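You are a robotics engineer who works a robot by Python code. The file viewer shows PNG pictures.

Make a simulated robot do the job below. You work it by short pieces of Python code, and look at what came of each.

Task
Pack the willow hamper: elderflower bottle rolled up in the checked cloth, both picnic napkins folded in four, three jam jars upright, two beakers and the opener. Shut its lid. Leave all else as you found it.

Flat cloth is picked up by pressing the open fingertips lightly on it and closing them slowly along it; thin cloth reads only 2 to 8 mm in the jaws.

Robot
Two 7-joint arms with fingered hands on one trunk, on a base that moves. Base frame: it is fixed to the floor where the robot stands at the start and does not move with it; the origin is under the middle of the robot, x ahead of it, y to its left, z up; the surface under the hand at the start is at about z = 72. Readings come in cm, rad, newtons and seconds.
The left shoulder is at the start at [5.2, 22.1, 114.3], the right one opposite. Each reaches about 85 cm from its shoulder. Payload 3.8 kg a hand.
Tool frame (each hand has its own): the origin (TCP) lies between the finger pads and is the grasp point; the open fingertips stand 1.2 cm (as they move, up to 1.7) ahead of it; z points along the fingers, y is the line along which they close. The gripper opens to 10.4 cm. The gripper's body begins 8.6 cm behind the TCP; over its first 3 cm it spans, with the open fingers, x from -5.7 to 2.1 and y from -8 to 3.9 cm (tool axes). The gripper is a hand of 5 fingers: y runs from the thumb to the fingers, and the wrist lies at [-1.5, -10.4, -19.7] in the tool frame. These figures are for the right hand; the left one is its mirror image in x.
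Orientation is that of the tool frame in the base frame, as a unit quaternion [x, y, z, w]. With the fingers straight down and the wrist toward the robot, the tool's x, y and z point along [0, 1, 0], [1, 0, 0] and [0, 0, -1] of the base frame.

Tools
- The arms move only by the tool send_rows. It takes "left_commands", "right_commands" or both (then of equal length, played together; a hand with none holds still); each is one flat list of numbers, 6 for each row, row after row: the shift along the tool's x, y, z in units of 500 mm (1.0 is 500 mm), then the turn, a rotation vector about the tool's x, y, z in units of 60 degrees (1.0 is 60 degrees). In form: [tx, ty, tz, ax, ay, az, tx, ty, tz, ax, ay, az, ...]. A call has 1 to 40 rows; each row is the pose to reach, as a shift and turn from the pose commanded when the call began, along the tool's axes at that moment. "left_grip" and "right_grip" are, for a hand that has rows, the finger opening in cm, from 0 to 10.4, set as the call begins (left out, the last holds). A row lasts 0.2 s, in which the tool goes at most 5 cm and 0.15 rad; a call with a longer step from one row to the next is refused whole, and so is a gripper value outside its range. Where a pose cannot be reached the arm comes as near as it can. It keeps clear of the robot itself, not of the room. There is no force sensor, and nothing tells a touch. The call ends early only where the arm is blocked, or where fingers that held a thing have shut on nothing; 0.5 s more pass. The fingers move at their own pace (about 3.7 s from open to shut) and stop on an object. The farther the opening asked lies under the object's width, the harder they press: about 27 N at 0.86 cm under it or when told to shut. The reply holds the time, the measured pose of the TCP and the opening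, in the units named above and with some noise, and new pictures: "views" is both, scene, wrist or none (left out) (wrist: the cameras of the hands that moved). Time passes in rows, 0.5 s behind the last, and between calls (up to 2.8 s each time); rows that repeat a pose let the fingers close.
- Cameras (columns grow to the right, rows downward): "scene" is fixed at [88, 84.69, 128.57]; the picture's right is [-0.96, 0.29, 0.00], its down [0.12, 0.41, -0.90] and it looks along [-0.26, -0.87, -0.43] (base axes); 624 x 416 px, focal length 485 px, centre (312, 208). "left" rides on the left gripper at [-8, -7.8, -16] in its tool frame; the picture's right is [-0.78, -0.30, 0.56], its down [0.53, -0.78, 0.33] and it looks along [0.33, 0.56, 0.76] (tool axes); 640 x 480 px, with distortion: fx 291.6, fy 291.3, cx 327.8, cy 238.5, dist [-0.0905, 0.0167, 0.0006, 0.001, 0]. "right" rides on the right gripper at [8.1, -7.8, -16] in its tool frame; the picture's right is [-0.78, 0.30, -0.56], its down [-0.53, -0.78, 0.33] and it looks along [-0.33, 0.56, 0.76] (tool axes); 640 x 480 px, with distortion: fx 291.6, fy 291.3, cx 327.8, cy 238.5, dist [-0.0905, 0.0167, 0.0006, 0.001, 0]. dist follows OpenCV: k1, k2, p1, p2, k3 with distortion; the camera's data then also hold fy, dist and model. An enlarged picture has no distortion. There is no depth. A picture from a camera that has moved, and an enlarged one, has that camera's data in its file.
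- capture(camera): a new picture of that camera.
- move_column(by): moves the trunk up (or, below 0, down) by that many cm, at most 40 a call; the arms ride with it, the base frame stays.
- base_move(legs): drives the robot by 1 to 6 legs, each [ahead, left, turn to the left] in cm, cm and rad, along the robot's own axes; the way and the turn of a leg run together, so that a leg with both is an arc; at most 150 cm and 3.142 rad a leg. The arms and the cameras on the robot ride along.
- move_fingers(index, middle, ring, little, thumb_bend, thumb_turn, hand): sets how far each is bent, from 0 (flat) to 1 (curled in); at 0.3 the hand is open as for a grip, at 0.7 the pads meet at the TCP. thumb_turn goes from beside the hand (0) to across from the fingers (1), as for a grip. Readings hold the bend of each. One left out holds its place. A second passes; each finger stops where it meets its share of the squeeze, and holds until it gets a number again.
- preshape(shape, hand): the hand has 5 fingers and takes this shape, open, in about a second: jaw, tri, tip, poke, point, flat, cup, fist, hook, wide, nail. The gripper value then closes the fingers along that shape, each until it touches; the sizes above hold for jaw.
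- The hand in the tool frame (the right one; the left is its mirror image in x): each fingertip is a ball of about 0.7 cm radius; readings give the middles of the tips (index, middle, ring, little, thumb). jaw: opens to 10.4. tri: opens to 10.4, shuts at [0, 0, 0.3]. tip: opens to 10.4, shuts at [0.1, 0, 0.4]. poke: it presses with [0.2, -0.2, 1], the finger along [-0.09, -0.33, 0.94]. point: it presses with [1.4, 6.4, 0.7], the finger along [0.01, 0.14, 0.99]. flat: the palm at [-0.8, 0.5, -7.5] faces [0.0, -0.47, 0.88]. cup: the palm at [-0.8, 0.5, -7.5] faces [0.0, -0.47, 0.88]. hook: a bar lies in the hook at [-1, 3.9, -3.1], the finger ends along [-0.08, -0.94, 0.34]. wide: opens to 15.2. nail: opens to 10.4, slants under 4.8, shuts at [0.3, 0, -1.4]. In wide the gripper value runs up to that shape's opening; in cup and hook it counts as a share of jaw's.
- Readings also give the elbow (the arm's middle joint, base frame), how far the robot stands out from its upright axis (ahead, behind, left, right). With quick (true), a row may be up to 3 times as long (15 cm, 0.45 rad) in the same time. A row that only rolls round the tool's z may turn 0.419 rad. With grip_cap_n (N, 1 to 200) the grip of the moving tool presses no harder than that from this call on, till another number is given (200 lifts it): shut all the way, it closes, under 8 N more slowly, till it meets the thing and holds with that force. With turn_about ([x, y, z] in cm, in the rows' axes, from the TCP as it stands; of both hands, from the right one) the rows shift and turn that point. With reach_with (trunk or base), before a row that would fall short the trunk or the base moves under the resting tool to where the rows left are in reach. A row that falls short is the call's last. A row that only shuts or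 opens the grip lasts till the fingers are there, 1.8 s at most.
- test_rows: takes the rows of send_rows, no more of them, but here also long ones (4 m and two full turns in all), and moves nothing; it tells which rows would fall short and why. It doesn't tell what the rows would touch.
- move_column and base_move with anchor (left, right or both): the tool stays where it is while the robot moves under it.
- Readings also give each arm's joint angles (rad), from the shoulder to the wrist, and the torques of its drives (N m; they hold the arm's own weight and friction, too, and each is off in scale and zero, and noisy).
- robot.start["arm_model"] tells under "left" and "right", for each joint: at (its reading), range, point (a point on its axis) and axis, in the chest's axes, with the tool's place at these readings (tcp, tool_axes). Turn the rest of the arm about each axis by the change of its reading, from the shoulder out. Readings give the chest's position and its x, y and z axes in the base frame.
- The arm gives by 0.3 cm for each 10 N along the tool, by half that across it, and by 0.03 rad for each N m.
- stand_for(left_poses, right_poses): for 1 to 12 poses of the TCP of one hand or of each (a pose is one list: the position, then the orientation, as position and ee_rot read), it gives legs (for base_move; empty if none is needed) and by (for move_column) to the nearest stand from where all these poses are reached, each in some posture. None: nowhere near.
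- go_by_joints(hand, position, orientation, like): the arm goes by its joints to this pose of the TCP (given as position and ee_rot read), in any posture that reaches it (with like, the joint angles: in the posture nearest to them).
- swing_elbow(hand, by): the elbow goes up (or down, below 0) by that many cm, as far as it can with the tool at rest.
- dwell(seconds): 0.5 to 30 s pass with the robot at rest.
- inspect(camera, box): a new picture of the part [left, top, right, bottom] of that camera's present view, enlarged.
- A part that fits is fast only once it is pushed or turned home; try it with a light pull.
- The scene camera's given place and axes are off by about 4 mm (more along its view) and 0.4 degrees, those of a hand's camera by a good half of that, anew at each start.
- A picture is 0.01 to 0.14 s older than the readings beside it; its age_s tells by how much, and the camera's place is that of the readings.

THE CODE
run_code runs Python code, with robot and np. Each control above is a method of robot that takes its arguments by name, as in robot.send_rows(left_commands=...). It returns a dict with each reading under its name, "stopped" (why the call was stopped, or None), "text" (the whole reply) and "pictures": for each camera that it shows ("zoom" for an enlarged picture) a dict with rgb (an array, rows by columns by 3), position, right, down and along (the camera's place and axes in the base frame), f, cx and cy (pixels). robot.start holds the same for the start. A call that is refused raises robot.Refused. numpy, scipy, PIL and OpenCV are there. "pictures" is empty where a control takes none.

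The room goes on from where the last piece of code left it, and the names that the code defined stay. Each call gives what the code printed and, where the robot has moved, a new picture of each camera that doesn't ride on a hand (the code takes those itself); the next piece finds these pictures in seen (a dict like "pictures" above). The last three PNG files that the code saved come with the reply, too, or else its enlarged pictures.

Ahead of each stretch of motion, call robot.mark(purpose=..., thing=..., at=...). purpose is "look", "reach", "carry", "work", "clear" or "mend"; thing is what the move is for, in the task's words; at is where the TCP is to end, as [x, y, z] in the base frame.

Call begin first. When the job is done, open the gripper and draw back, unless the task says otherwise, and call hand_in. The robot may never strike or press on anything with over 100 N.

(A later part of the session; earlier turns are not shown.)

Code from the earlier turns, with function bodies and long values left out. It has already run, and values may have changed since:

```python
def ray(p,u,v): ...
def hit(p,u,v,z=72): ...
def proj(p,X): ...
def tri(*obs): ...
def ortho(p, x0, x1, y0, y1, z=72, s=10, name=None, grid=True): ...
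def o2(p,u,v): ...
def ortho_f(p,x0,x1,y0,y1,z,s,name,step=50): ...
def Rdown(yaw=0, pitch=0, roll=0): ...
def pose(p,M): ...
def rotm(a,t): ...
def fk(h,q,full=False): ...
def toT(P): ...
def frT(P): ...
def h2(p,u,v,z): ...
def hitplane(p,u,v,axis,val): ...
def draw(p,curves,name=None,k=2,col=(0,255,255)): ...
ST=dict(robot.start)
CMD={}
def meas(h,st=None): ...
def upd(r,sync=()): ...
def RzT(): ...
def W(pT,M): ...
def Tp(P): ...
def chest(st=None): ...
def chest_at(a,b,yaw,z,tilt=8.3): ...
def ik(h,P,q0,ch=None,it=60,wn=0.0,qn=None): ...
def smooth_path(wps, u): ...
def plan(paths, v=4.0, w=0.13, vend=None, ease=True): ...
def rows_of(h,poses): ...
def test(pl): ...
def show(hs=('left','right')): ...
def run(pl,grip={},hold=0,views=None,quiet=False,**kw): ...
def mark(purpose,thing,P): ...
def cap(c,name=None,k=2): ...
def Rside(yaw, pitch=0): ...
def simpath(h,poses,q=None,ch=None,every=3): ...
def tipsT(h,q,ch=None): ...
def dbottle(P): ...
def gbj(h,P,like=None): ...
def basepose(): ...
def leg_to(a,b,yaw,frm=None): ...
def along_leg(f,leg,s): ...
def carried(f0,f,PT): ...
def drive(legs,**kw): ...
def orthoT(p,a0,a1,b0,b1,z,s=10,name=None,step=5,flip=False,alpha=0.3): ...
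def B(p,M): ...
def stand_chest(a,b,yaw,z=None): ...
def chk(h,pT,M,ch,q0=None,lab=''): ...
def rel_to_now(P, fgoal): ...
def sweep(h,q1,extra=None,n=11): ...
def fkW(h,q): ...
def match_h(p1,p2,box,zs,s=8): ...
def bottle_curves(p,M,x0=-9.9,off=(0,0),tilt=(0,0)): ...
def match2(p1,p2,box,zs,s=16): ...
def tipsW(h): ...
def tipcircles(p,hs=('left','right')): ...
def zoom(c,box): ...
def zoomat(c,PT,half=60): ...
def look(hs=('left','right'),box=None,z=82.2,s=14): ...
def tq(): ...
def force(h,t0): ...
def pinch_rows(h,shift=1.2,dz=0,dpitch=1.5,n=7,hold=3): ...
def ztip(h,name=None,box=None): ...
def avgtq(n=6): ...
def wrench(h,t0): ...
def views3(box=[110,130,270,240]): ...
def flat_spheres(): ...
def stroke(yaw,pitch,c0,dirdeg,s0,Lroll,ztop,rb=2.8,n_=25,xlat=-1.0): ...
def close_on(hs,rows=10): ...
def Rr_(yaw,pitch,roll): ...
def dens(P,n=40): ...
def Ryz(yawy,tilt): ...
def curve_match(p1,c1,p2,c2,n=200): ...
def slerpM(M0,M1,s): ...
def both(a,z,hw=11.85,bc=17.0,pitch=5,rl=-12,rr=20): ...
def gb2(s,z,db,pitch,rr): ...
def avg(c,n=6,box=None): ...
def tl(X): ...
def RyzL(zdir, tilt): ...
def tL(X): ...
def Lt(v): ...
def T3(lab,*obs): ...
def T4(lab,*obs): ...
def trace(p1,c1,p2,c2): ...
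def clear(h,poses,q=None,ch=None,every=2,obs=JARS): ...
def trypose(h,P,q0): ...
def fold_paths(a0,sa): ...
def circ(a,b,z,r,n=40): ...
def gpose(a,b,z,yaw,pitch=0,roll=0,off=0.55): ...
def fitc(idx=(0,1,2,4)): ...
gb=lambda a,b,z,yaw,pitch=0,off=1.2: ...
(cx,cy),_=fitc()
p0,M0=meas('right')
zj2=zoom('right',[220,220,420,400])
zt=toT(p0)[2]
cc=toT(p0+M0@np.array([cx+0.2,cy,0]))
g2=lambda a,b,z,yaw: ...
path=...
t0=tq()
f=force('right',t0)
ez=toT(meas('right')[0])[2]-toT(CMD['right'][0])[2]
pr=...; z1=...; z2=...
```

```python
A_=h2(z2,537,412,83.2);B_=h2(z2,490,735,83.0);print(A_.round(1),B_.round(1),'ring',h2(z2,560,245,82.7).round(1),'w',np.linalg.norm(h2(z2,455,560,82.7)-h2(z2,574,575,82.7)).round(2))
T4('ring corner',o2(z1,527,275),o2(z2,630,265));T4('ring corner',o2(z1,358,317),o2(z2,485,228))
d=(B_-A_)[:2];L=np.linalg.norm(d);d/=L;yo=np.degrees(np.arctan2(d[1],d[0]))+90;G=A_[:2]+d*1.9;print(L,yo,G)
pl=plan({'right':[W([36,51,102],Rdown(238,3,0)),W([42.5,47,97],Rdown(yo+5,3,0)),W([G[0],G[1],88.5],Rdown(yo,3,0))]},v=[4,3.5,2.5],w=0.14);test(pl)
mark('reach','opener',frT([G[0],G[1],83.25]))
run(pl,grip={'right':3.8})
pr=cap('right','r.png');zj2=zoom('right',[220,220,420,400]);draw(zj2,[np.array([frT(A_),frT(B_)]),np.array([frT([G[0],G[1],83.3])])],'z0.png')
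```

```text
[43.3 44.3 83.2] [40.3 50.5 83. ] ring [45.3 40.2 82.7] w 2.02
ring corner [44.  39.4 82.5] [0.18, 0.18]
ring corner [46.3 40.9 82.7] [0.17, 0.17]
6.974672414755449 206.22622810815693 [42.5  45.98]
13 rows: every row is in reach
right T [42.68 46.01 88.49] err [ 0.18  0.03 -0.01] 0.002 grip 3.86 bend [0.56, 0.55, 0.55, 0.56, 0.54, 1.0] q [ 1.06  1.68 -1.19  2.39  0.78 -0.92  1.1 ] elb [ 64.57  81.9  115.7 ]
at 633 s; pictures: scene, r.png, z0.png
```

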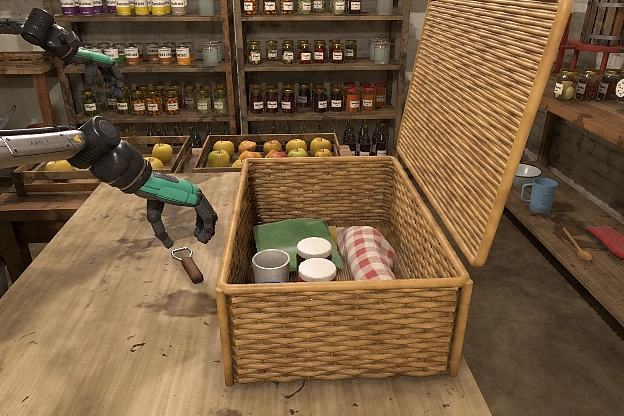

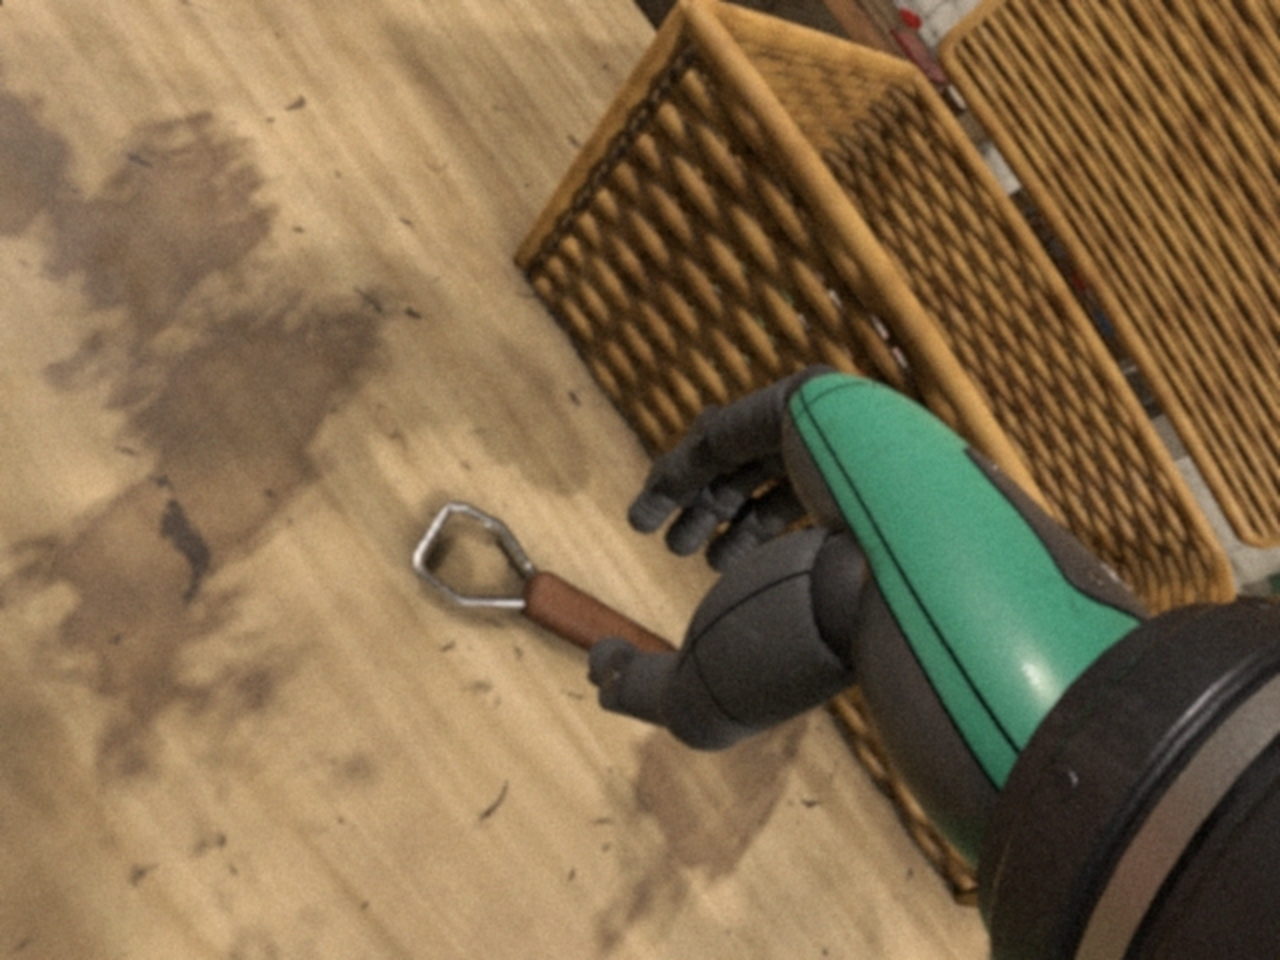

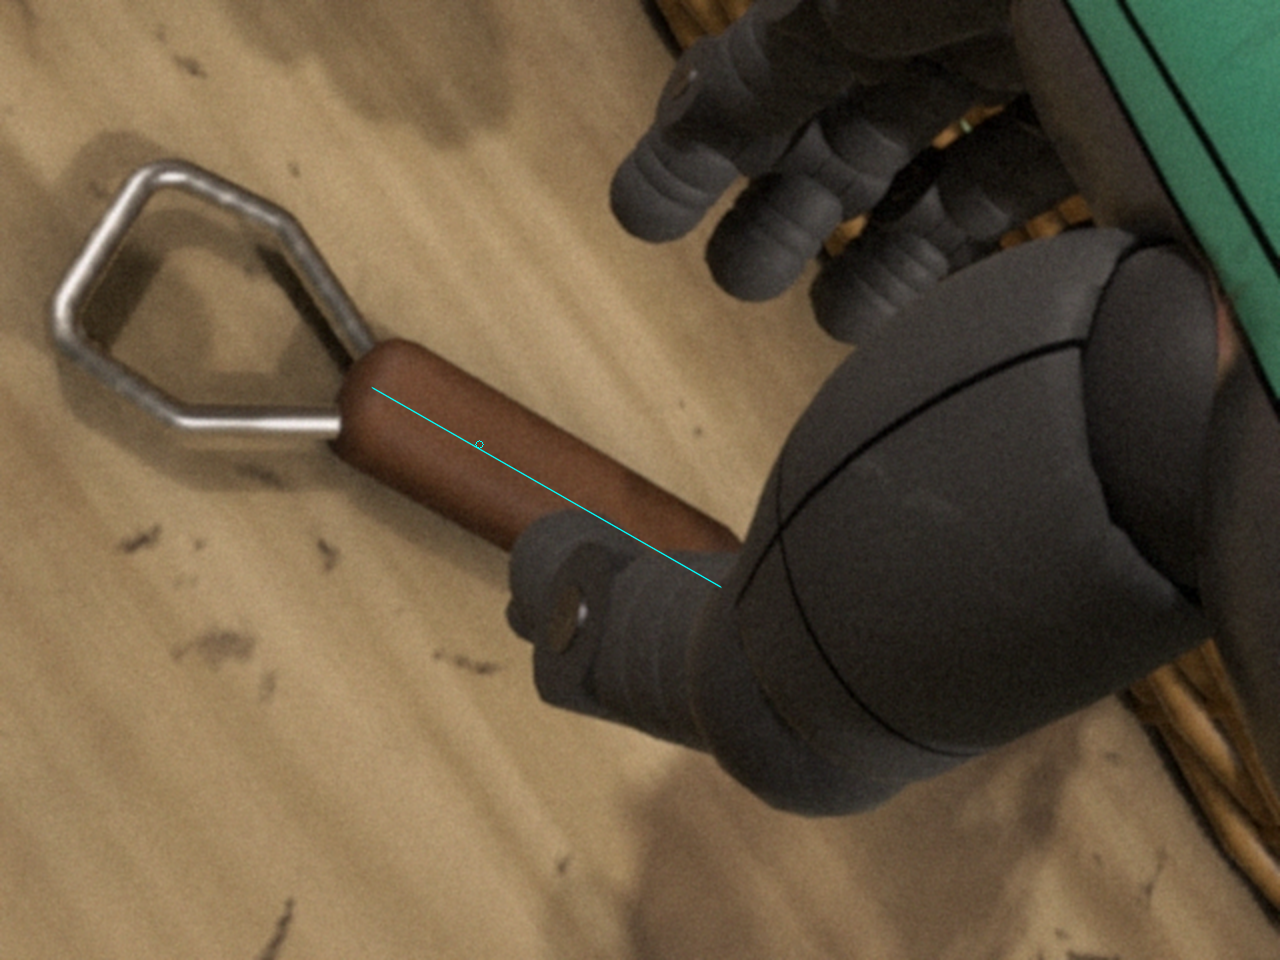

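```python
Gp=lambda z: W([G[0]-0.15,G[1],z],Rdown(yo,0,0))
t0=tq();run(plan({'right':[Gp(84.5),Gp(83.1)]},v=[1.8,0.7]));print(force('right',t0).round(1))
mark('carry','opener',frT([22,44.5,86.3]))
run({'right':[Gp(83.15)]*7+plan({'right':[Gp(88)]},v=1.2)['right']},grip={'right':0.9})
print(ST['right_fingertips']);zj2=zoom('right',[220,220,420,400]);draw(zj2,[],'z0.png');z1=zoom('scene',[125,195,245,295]);draw(z1,[],'z1.png')
```

```text
right T [42.48 45.91 83.36] err [ 0.12 -0.07  0.26] 0.007 grip 3.73 bend [0.56, 0.55, 0.55, 0.56, 0.56, 1.0] q [ 0.98  1.59 -1.24  2.3   0.69 -0.88  1.13] elb [ 62.88  80.81 113.8 ]
[-1.9 -1.2  0.9]
right T [42.46 45.99 88.04] err [0.11 0.01 0.04] 0.002 grip 1.39 bend [0.65, 0.66, 0.67, 0.68, 0.64, 1.0] q [ 1.04  1.65 -1.16  2.35  0.86 -0.95  1.04] elb [ 63.86  81.44 115.19]
[[0.48, 1.4, 0.37], [-1.08, 1.3, 0.4], [-2.63, 1.23, 0.02], [-4.17, 1.16, -1.15], [0.07, -1.61, 0.28]]
at 638 s; pictures: scene, z0.png, z1.png
```

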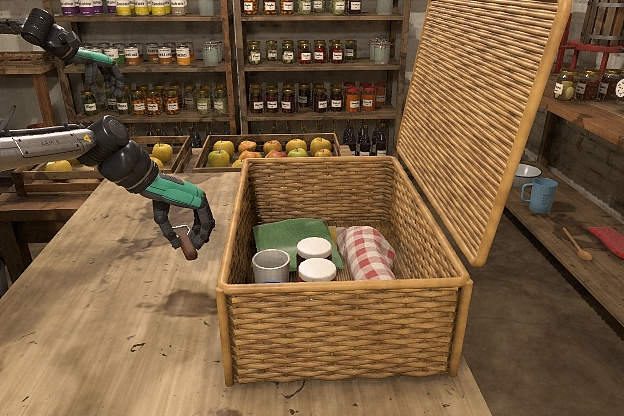

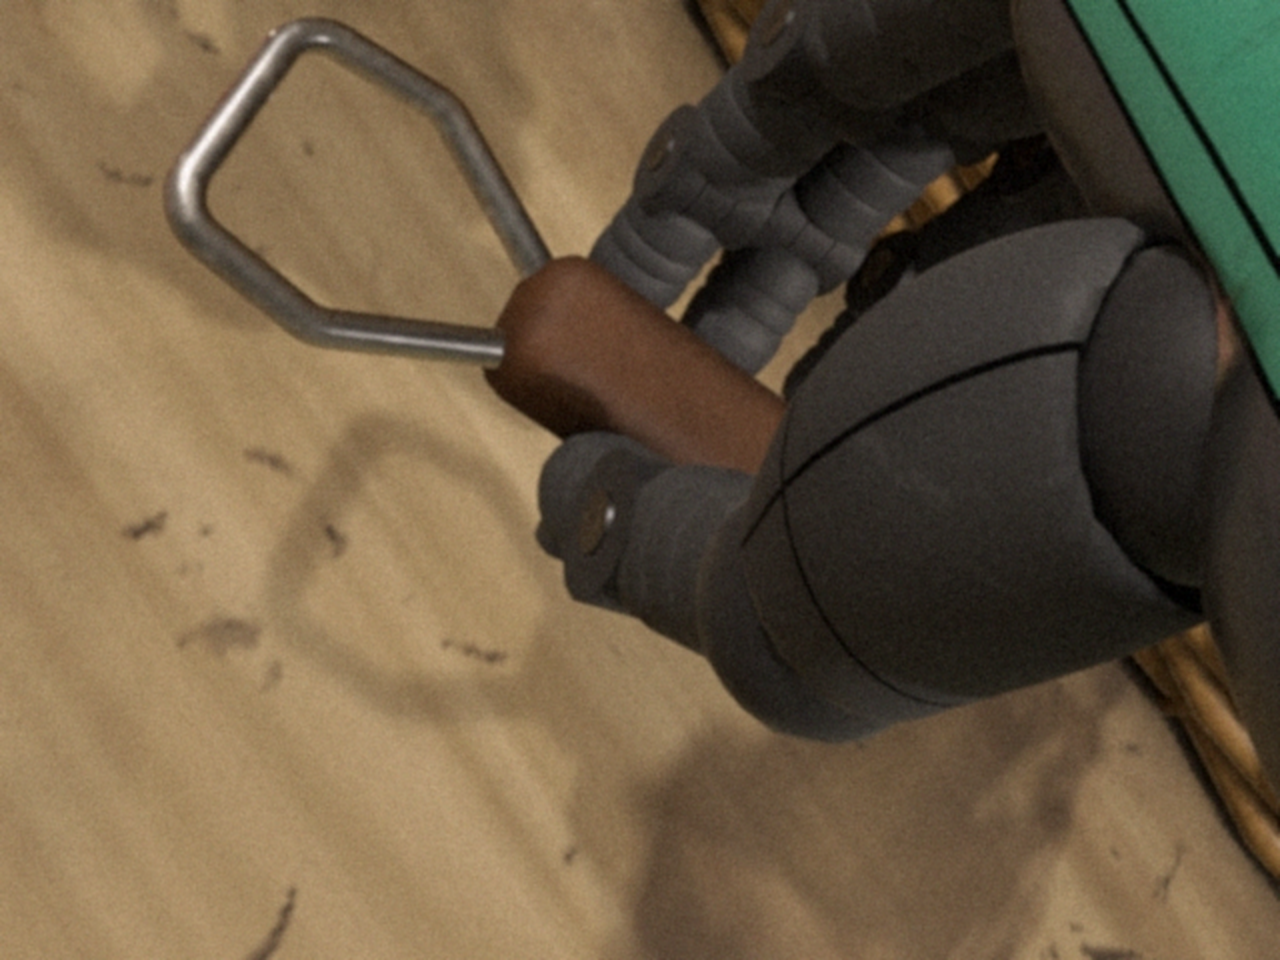

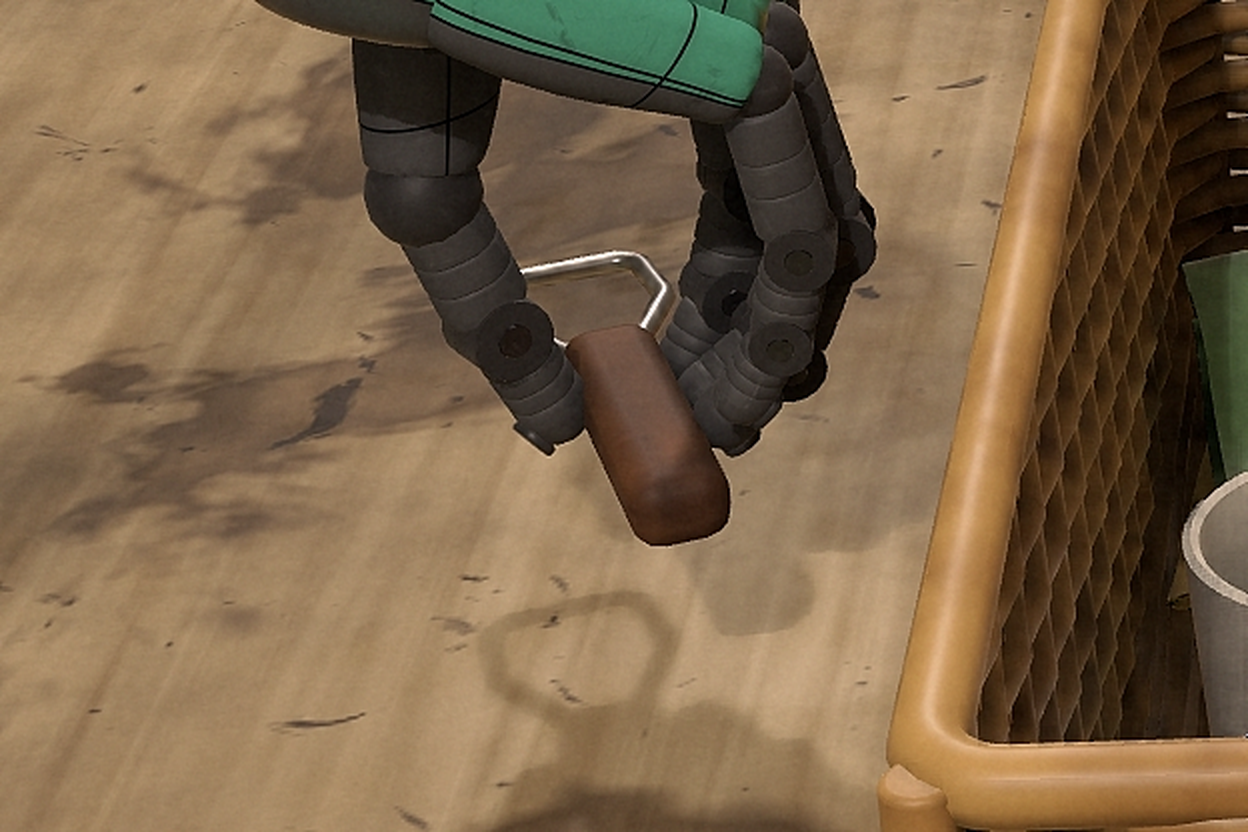

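```python
path=[W([42,45.8,98],Rdown(214,0,0)),W([34,45.2,102.5],Rdown(238,0,0)),W([24,44.6,100],Rdown(262,0,0)),W([22.3,44.4,94],Rdown(266,0,0)),W([22.3,44.4,88.3],Rdown(266,0,0))]
pl=plan({'right':path},v=[3.5,4,4,3,2],w=0.14);test(pl);print(np.array([toT(x[0]) for x in pl['right']]).round(1)[2:10])
run(pl);t0=tq()
z1=zoom('scene',[225,175,405,300]);draw(z1,[],'z0.png'); pr=cap('right','r.png')
```

```text
16 rows: every row is in reach
[[ 42.2  45.8  95.4]
 [ 41.7  45.8  98.8]
 [ 39.4  45.6 100.8]
 [ 36.6  45.4 102. ]
 [ 33.7  45.2 102.5]
 [ 30.6  45.  102.2]
 [ 27.4  44.8 101.5]
 [ 24.1  44.6 100.1]]
right T [22.42 44.38 88.32] err [ 0.12 -0.02  0.02] 0.006 grip 1.49 bend [0.66, 0.66, 0.67, 0.68, 0.63, 1.0] q [ 1.26  0.91 -0.92  0.92  1.76 -1.32 -1.13] elb [ 52.65  66.08 107.61]
at 642 s; pictures: scene, z0.png, r.png
```

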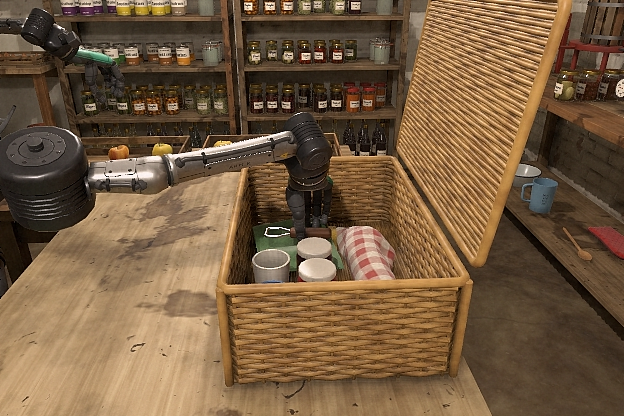

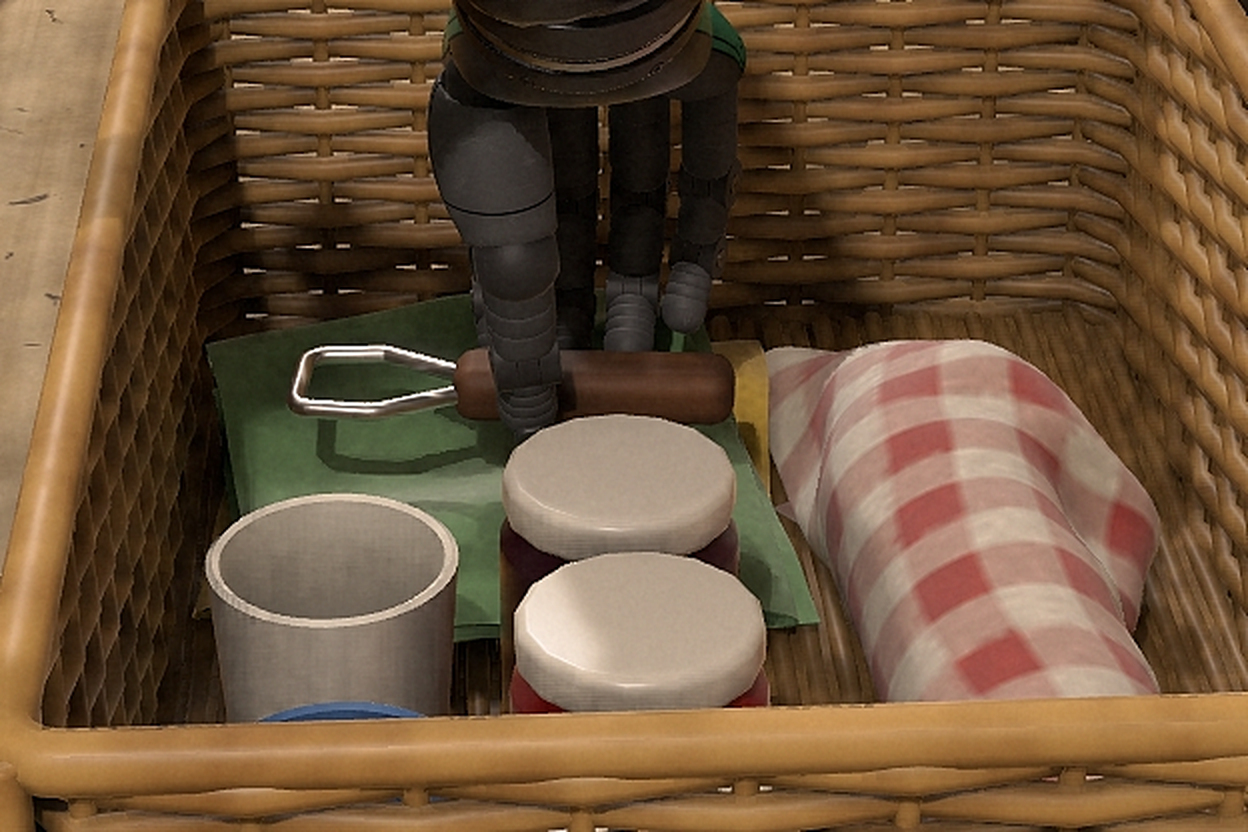

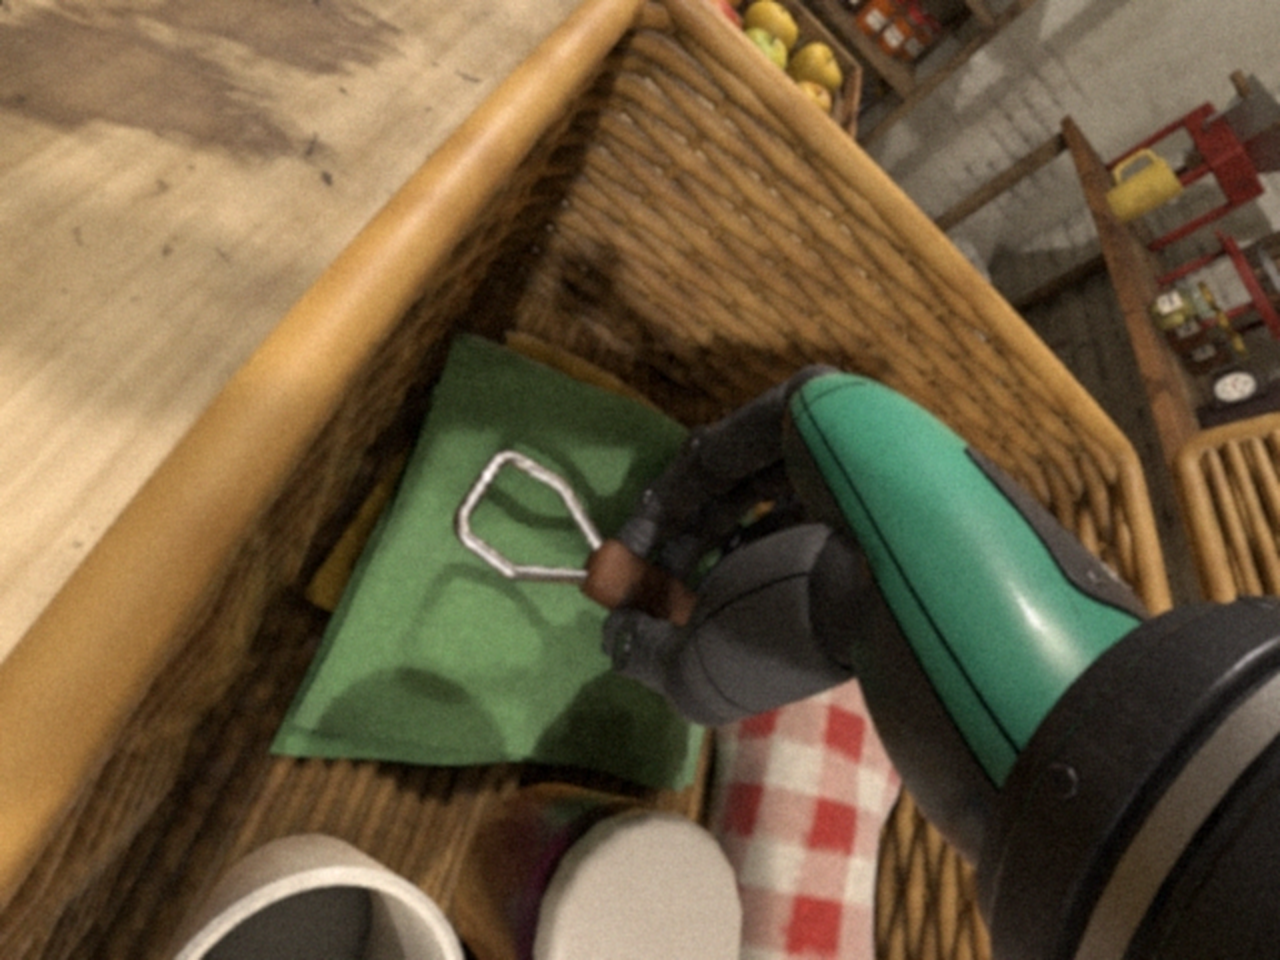

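```python
run(plan({'right':[W([22.6,44.7,85.9],Rdown(266,0,0))]},v=0.8));print(force('right',t0).round(1))
z1=zoom('scene',[225,175,405,300]);draw(z1,[],'z0.png'); pr=cap('right','r.png')
```

```text
right T [22.68 44.74 85.93] err [0.08 0.04 0.03] 0.008 grip 1.45 bend [0.65, 0.66, 0.66, 0.7, 0.63, 1.0] q [ 1.21  0.91 -0.91  0.91  1.77 -1.28 -1.16] elb [ 52.91  66.26 106.69]
[0.4 0.2 0.5]
at 643 s; pictures: scene, z0.png, r.png
```

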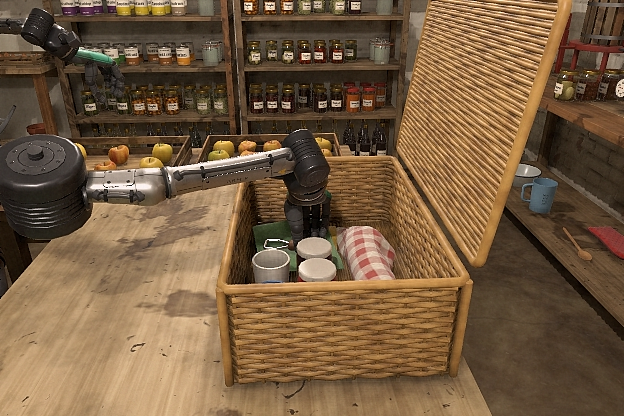

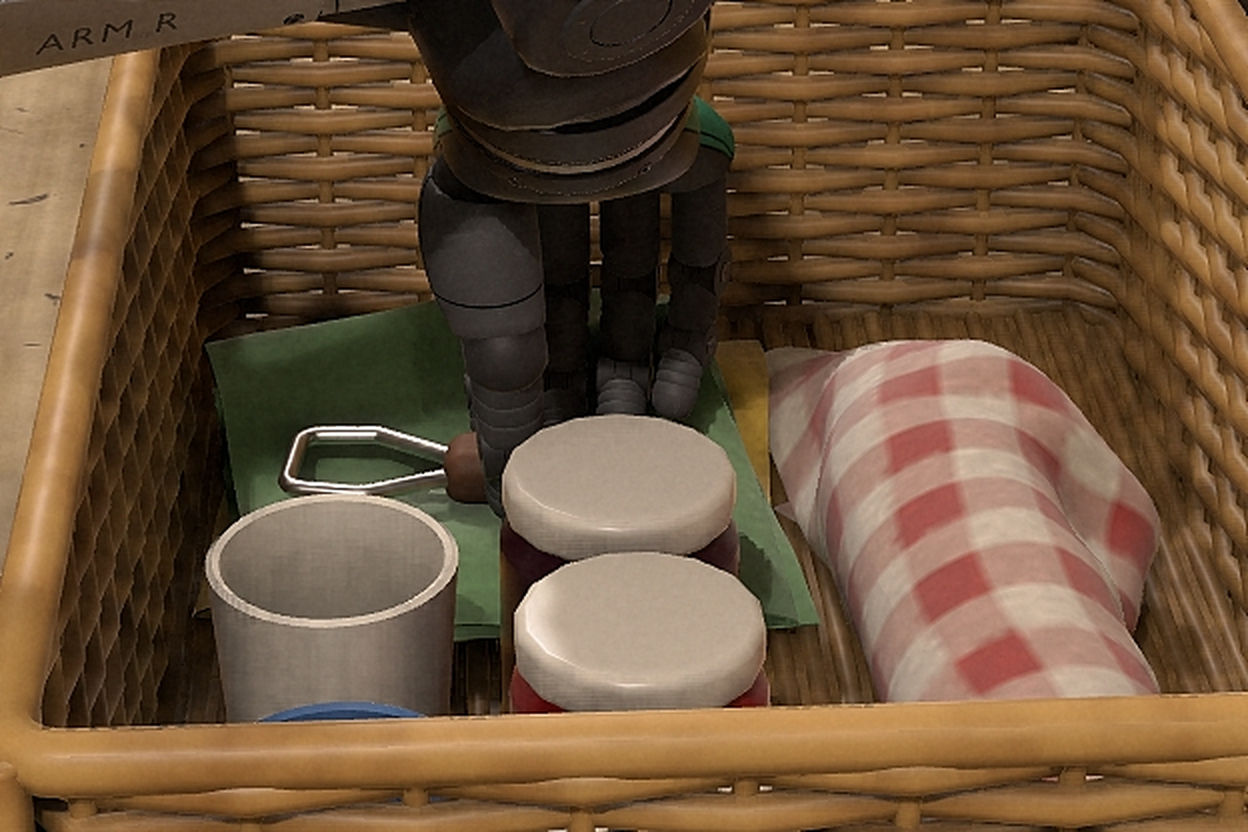

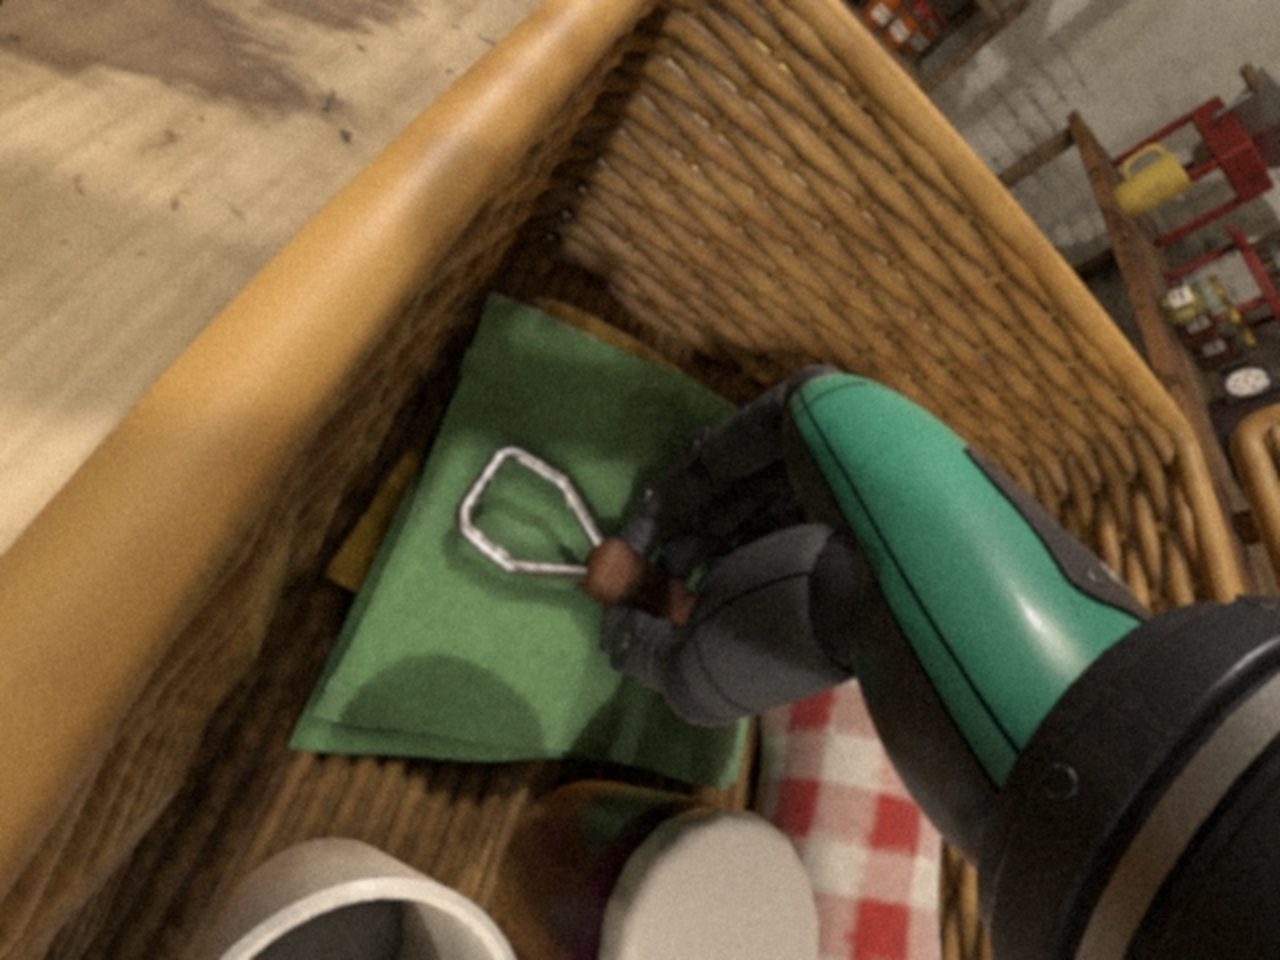

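```python
mark('clear','opener',frT([23.5,47,105]))
run({'right':[W([22.6,44.6,85.8],Rdown(266,0,0))]*4+plan({'right':[W([22.6,44.6,91],Rdown(265,0,0)),W([23,45.5,99],Rdown(245,0,0)),W([24,48,106],Rdown(205,5,0))]},v=[1.5,3.5,3.5],w=0.14)['right']},grip={'right':3.0})
z1=zoom('scene',[225,175,405,300]);draw(z1,[],'z0.png'); pr=cap('right','r.png');z2=zoom('right',[60,110,420,440]);draw(z2,[],'z1.png')
```

```text
right T [ 24.08  48.03 106.  ] err [0.08 0.03 0.  ] 0.006 grip 3.14 bend [0.58, 0.59, 0.59, 0.59, 0.57, 1.0] q [ 1.44  1.32 -0.96  1.67  1.25 -1.24  0.41] elb [ 57.25  75.74 113.59]
at 647 s; pictures: scene, z0.png, r.png, z1.png
```

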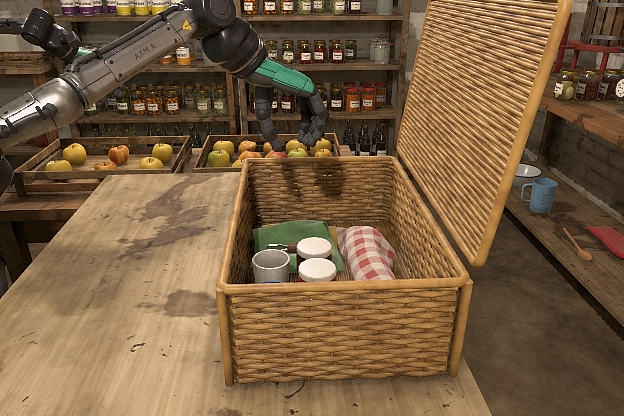

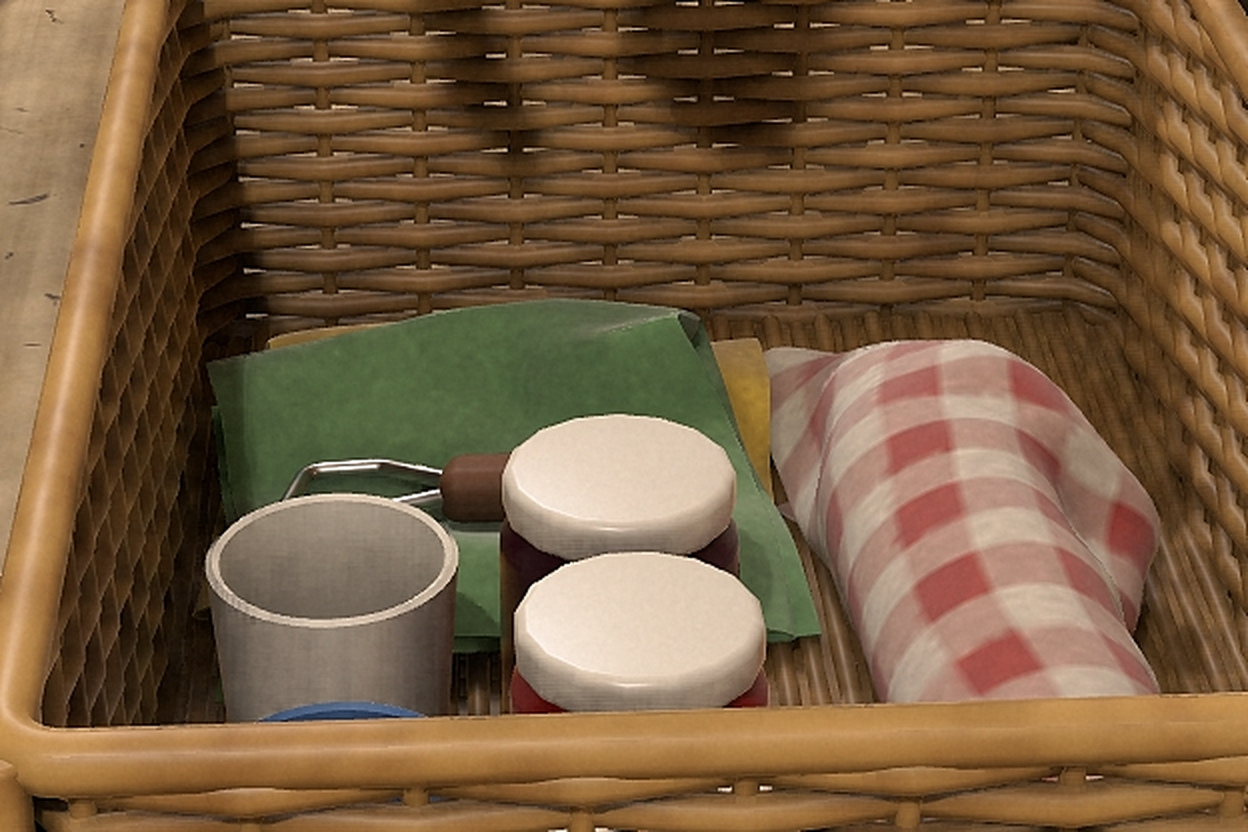

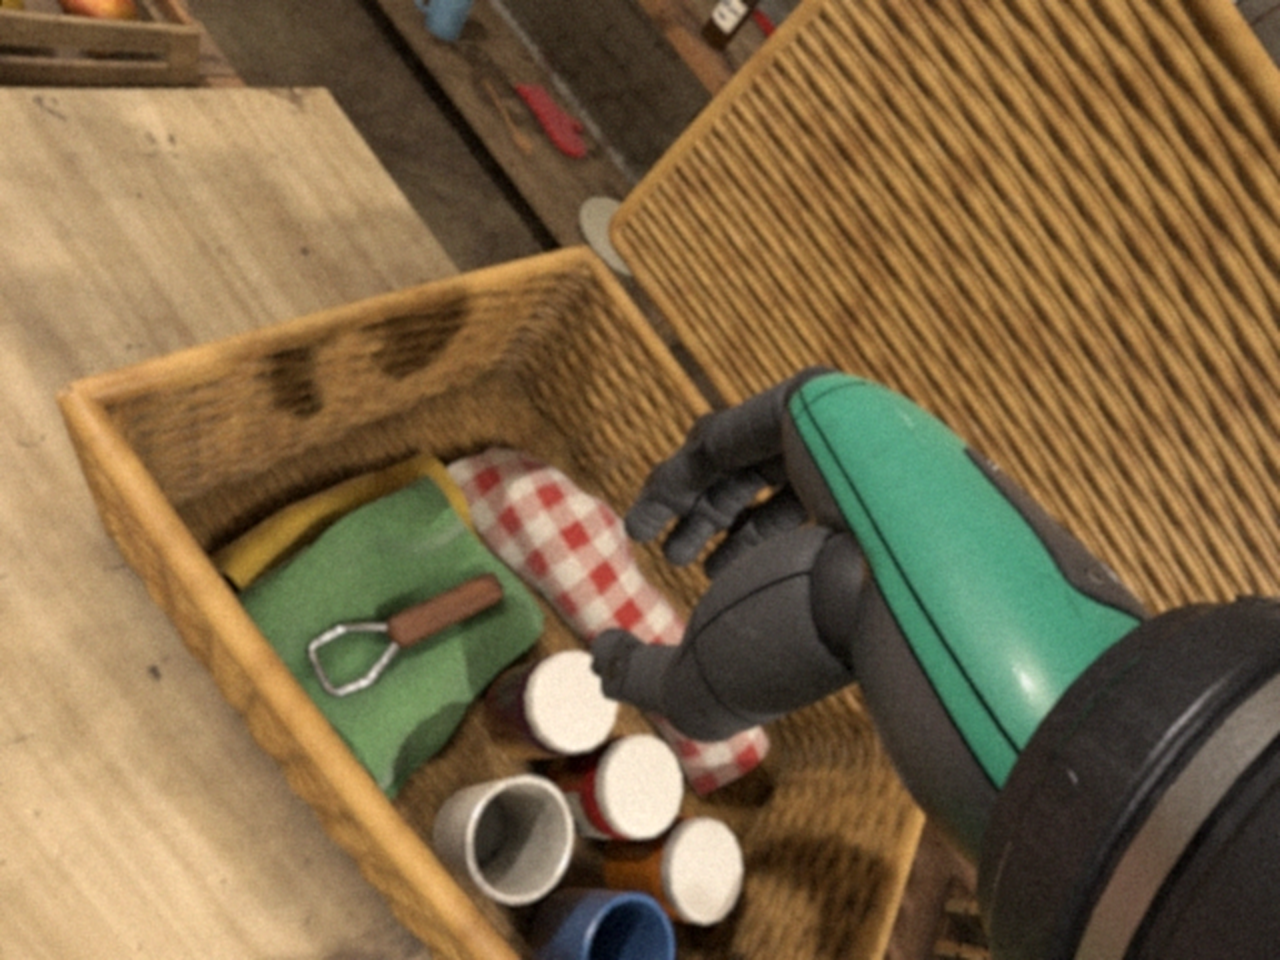

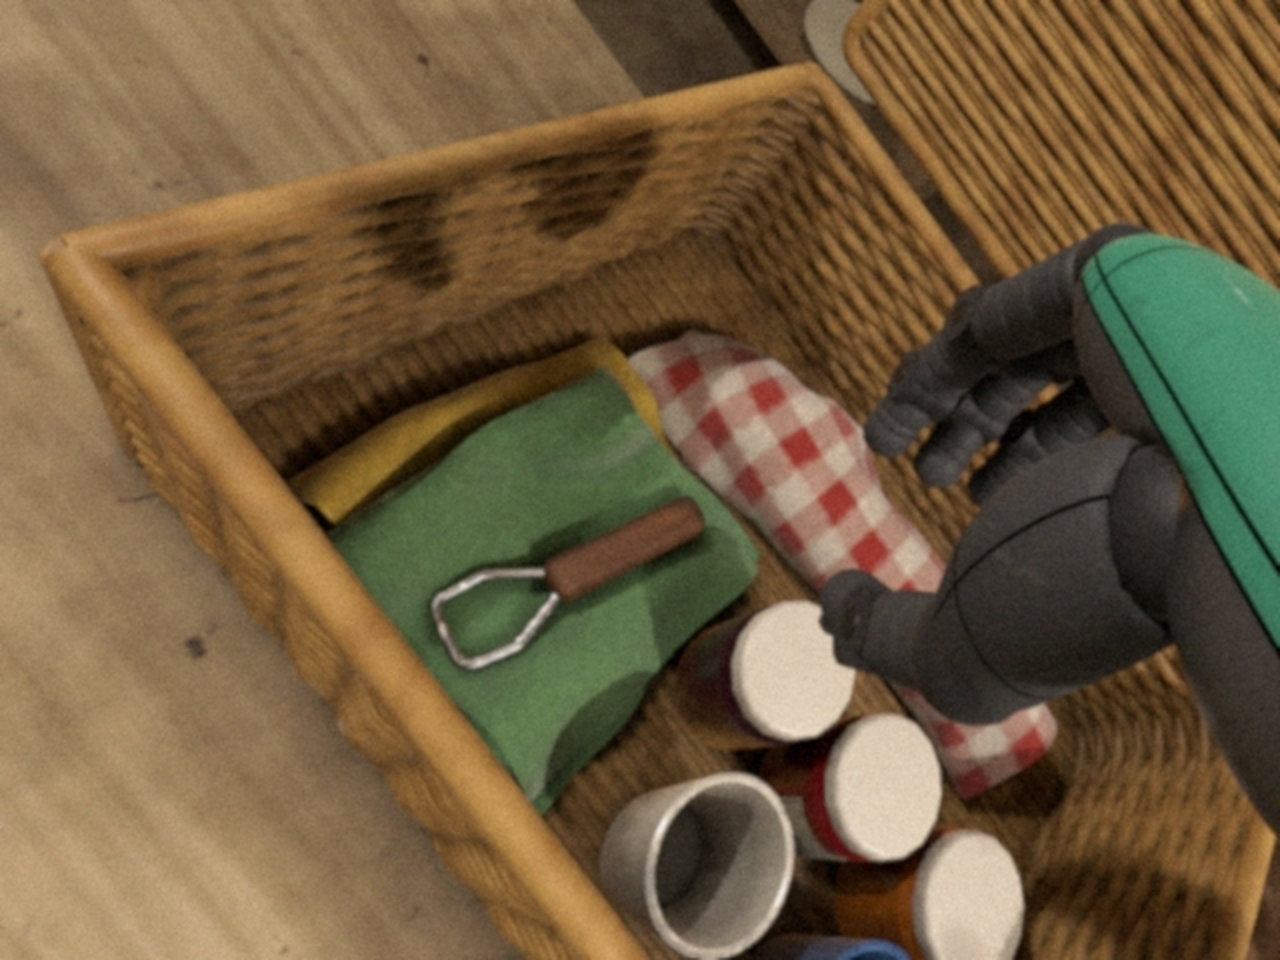

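```python
pl=plan({'right':[W([21,50,116],Rdown(192,35,0)),W([14,52,125],Rdown(182,68,0))]},v=4,w=0.14);test(pl);clear('right',pl['right'],every=4)
pl2=plan({'right':[W([21,50,116],Rdown(192,35,0)),W([14,52,125],Rdown(182,68,0)),W([-1.5,52,130],Rdown(182,72,0))]},v=4,w=0.14);test(pl2);clear('right',pl2['right'],every=40)
mark('reach','hamper lid (handle)',frT([-1.5,52,130]))
run(pl)
pr=cap('right','r.png')
```

```text
10 rows: every row is in reach
0 [ 1.44  1.33 -0.95  1.69  1.22 -1.22  0.44] e0.0 elb [ 57.5  76.  113.7] wr [ 35.1  54.7 125.1] cam [ 36.1  44.7 121.7] quince 40.9 red 35.5 blue 31.1
4 [ 1.42  1.48 -0.92  1.9   0.76 -0.98  0.88] e0.0 elb [ 60.4  79.  114.8] wr [ 40.2  55.6 126.1] cam [ 37.9  45.3 124.7] quince 42.2 red 37.6 blue 33.1
8 [ 1.36  1.39 -0.93  1.78 -0.03 -0.83  1.37] e0.0 elb [ 58.6  77.2 113.5] wr [ 36.8  54.4 123.1] cam [ 32.8  44.6 123.9] quince 40.6 red 35.8 blue 30.8
9 [ 1.35  1.37 -0.93  1.76 -0.11 -0.82  1.41] e0.0 elb [ 58.2  76.8 113.3] wr [ 36.1  54.3 122.7] cam [ 32.   44.5 123.8] quince 40.3 red 35.5 blue 30.5
15 rows: every row is in reach
0 [ 1.44  1.33 -0.95  1.68  1.22 -1.22  0.44] e0.0 elb [ 57.5  76.  113.7] wr [ 35.   54.7 125. ] cam [ 36.1  44.7 121.7] quince 40.9 red 35.5 blue 31.1
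14 [ 1.67  0.78 -0.88  0.7  -0.43 -0.28  1.35] e0.0 elb [ 50.7  61.8 115.5] wr [ 20.4  54.3 126.2] cam [ 16.4  44.5 127.5] quince 35.1 red 31.0 blue 27.0
right T [ 14.12  52.09 125.03] err [0.12 0.09 0.03] 0.004 grip 3.14 bend [0.58, 0.59, 0.59, 0.59, 0.58, 1.0] q [ 1.33  1.37 -0.91  1.76 -0.1  -0.83  1.41] elb [ 58.34  76.9  113.32]
at 650 s; pictures: scene, r.png
```

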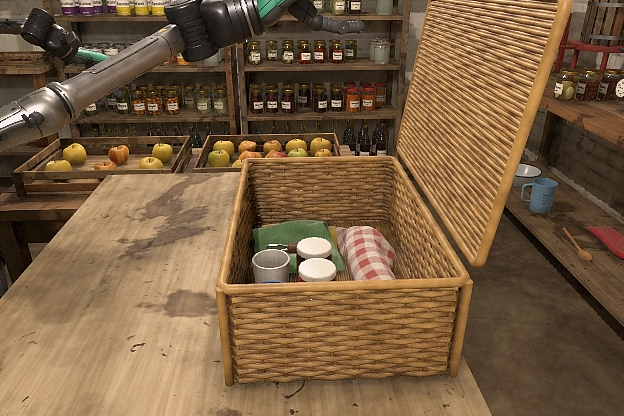

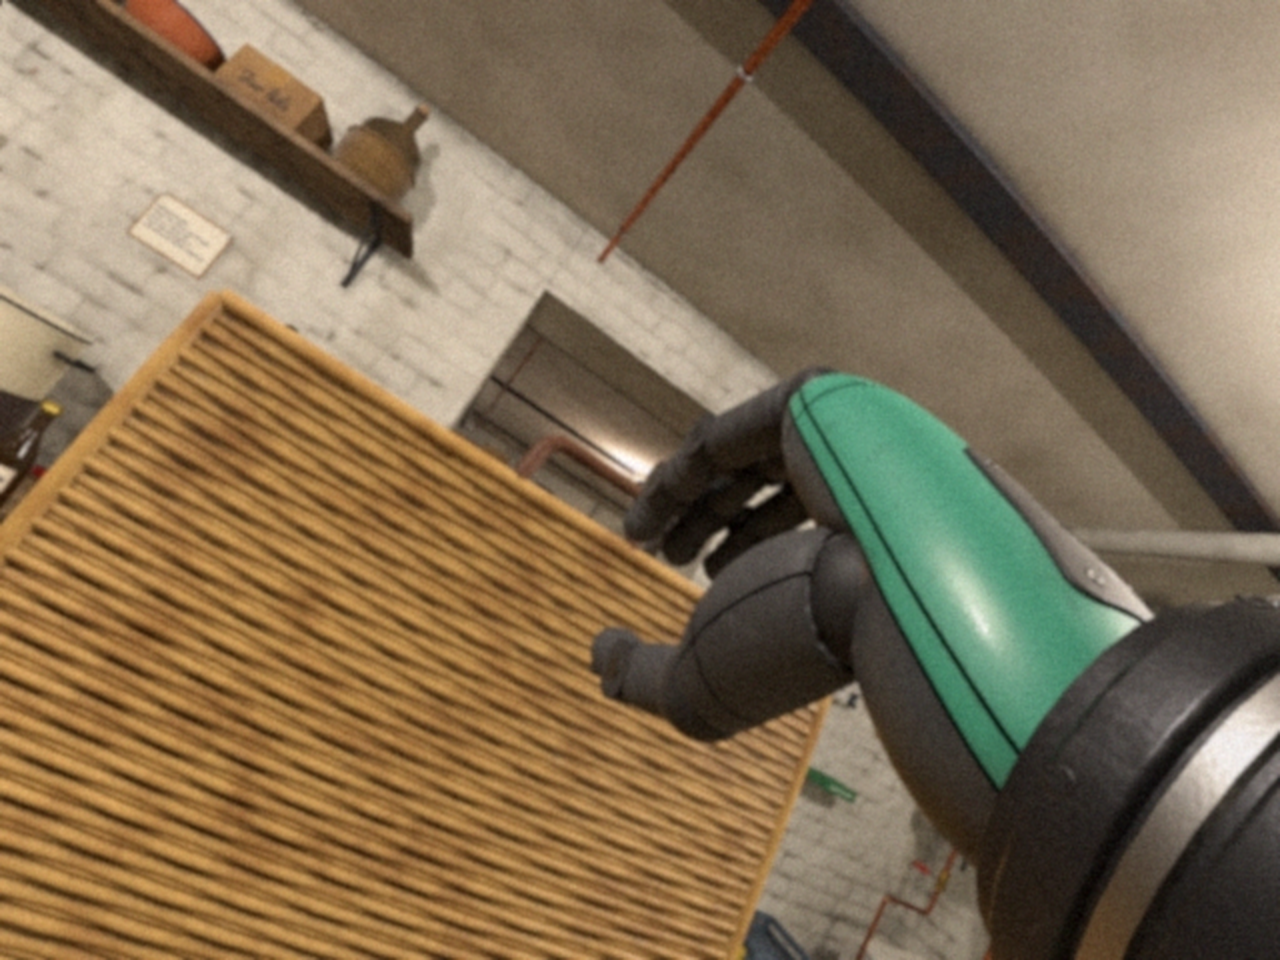

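```python
prA=pr;zA=zoom('right',[230,185,370,290]);draw(zA,[],'z0.png')
p=cap('scene','s.png');zs=zoom('scene',[380,0,624,290]);draw(zs,[],'z1.png')
pL=cap('left','l.png')
```

```text
at 650 s; pictures: s.png, z1.png, l.png
```

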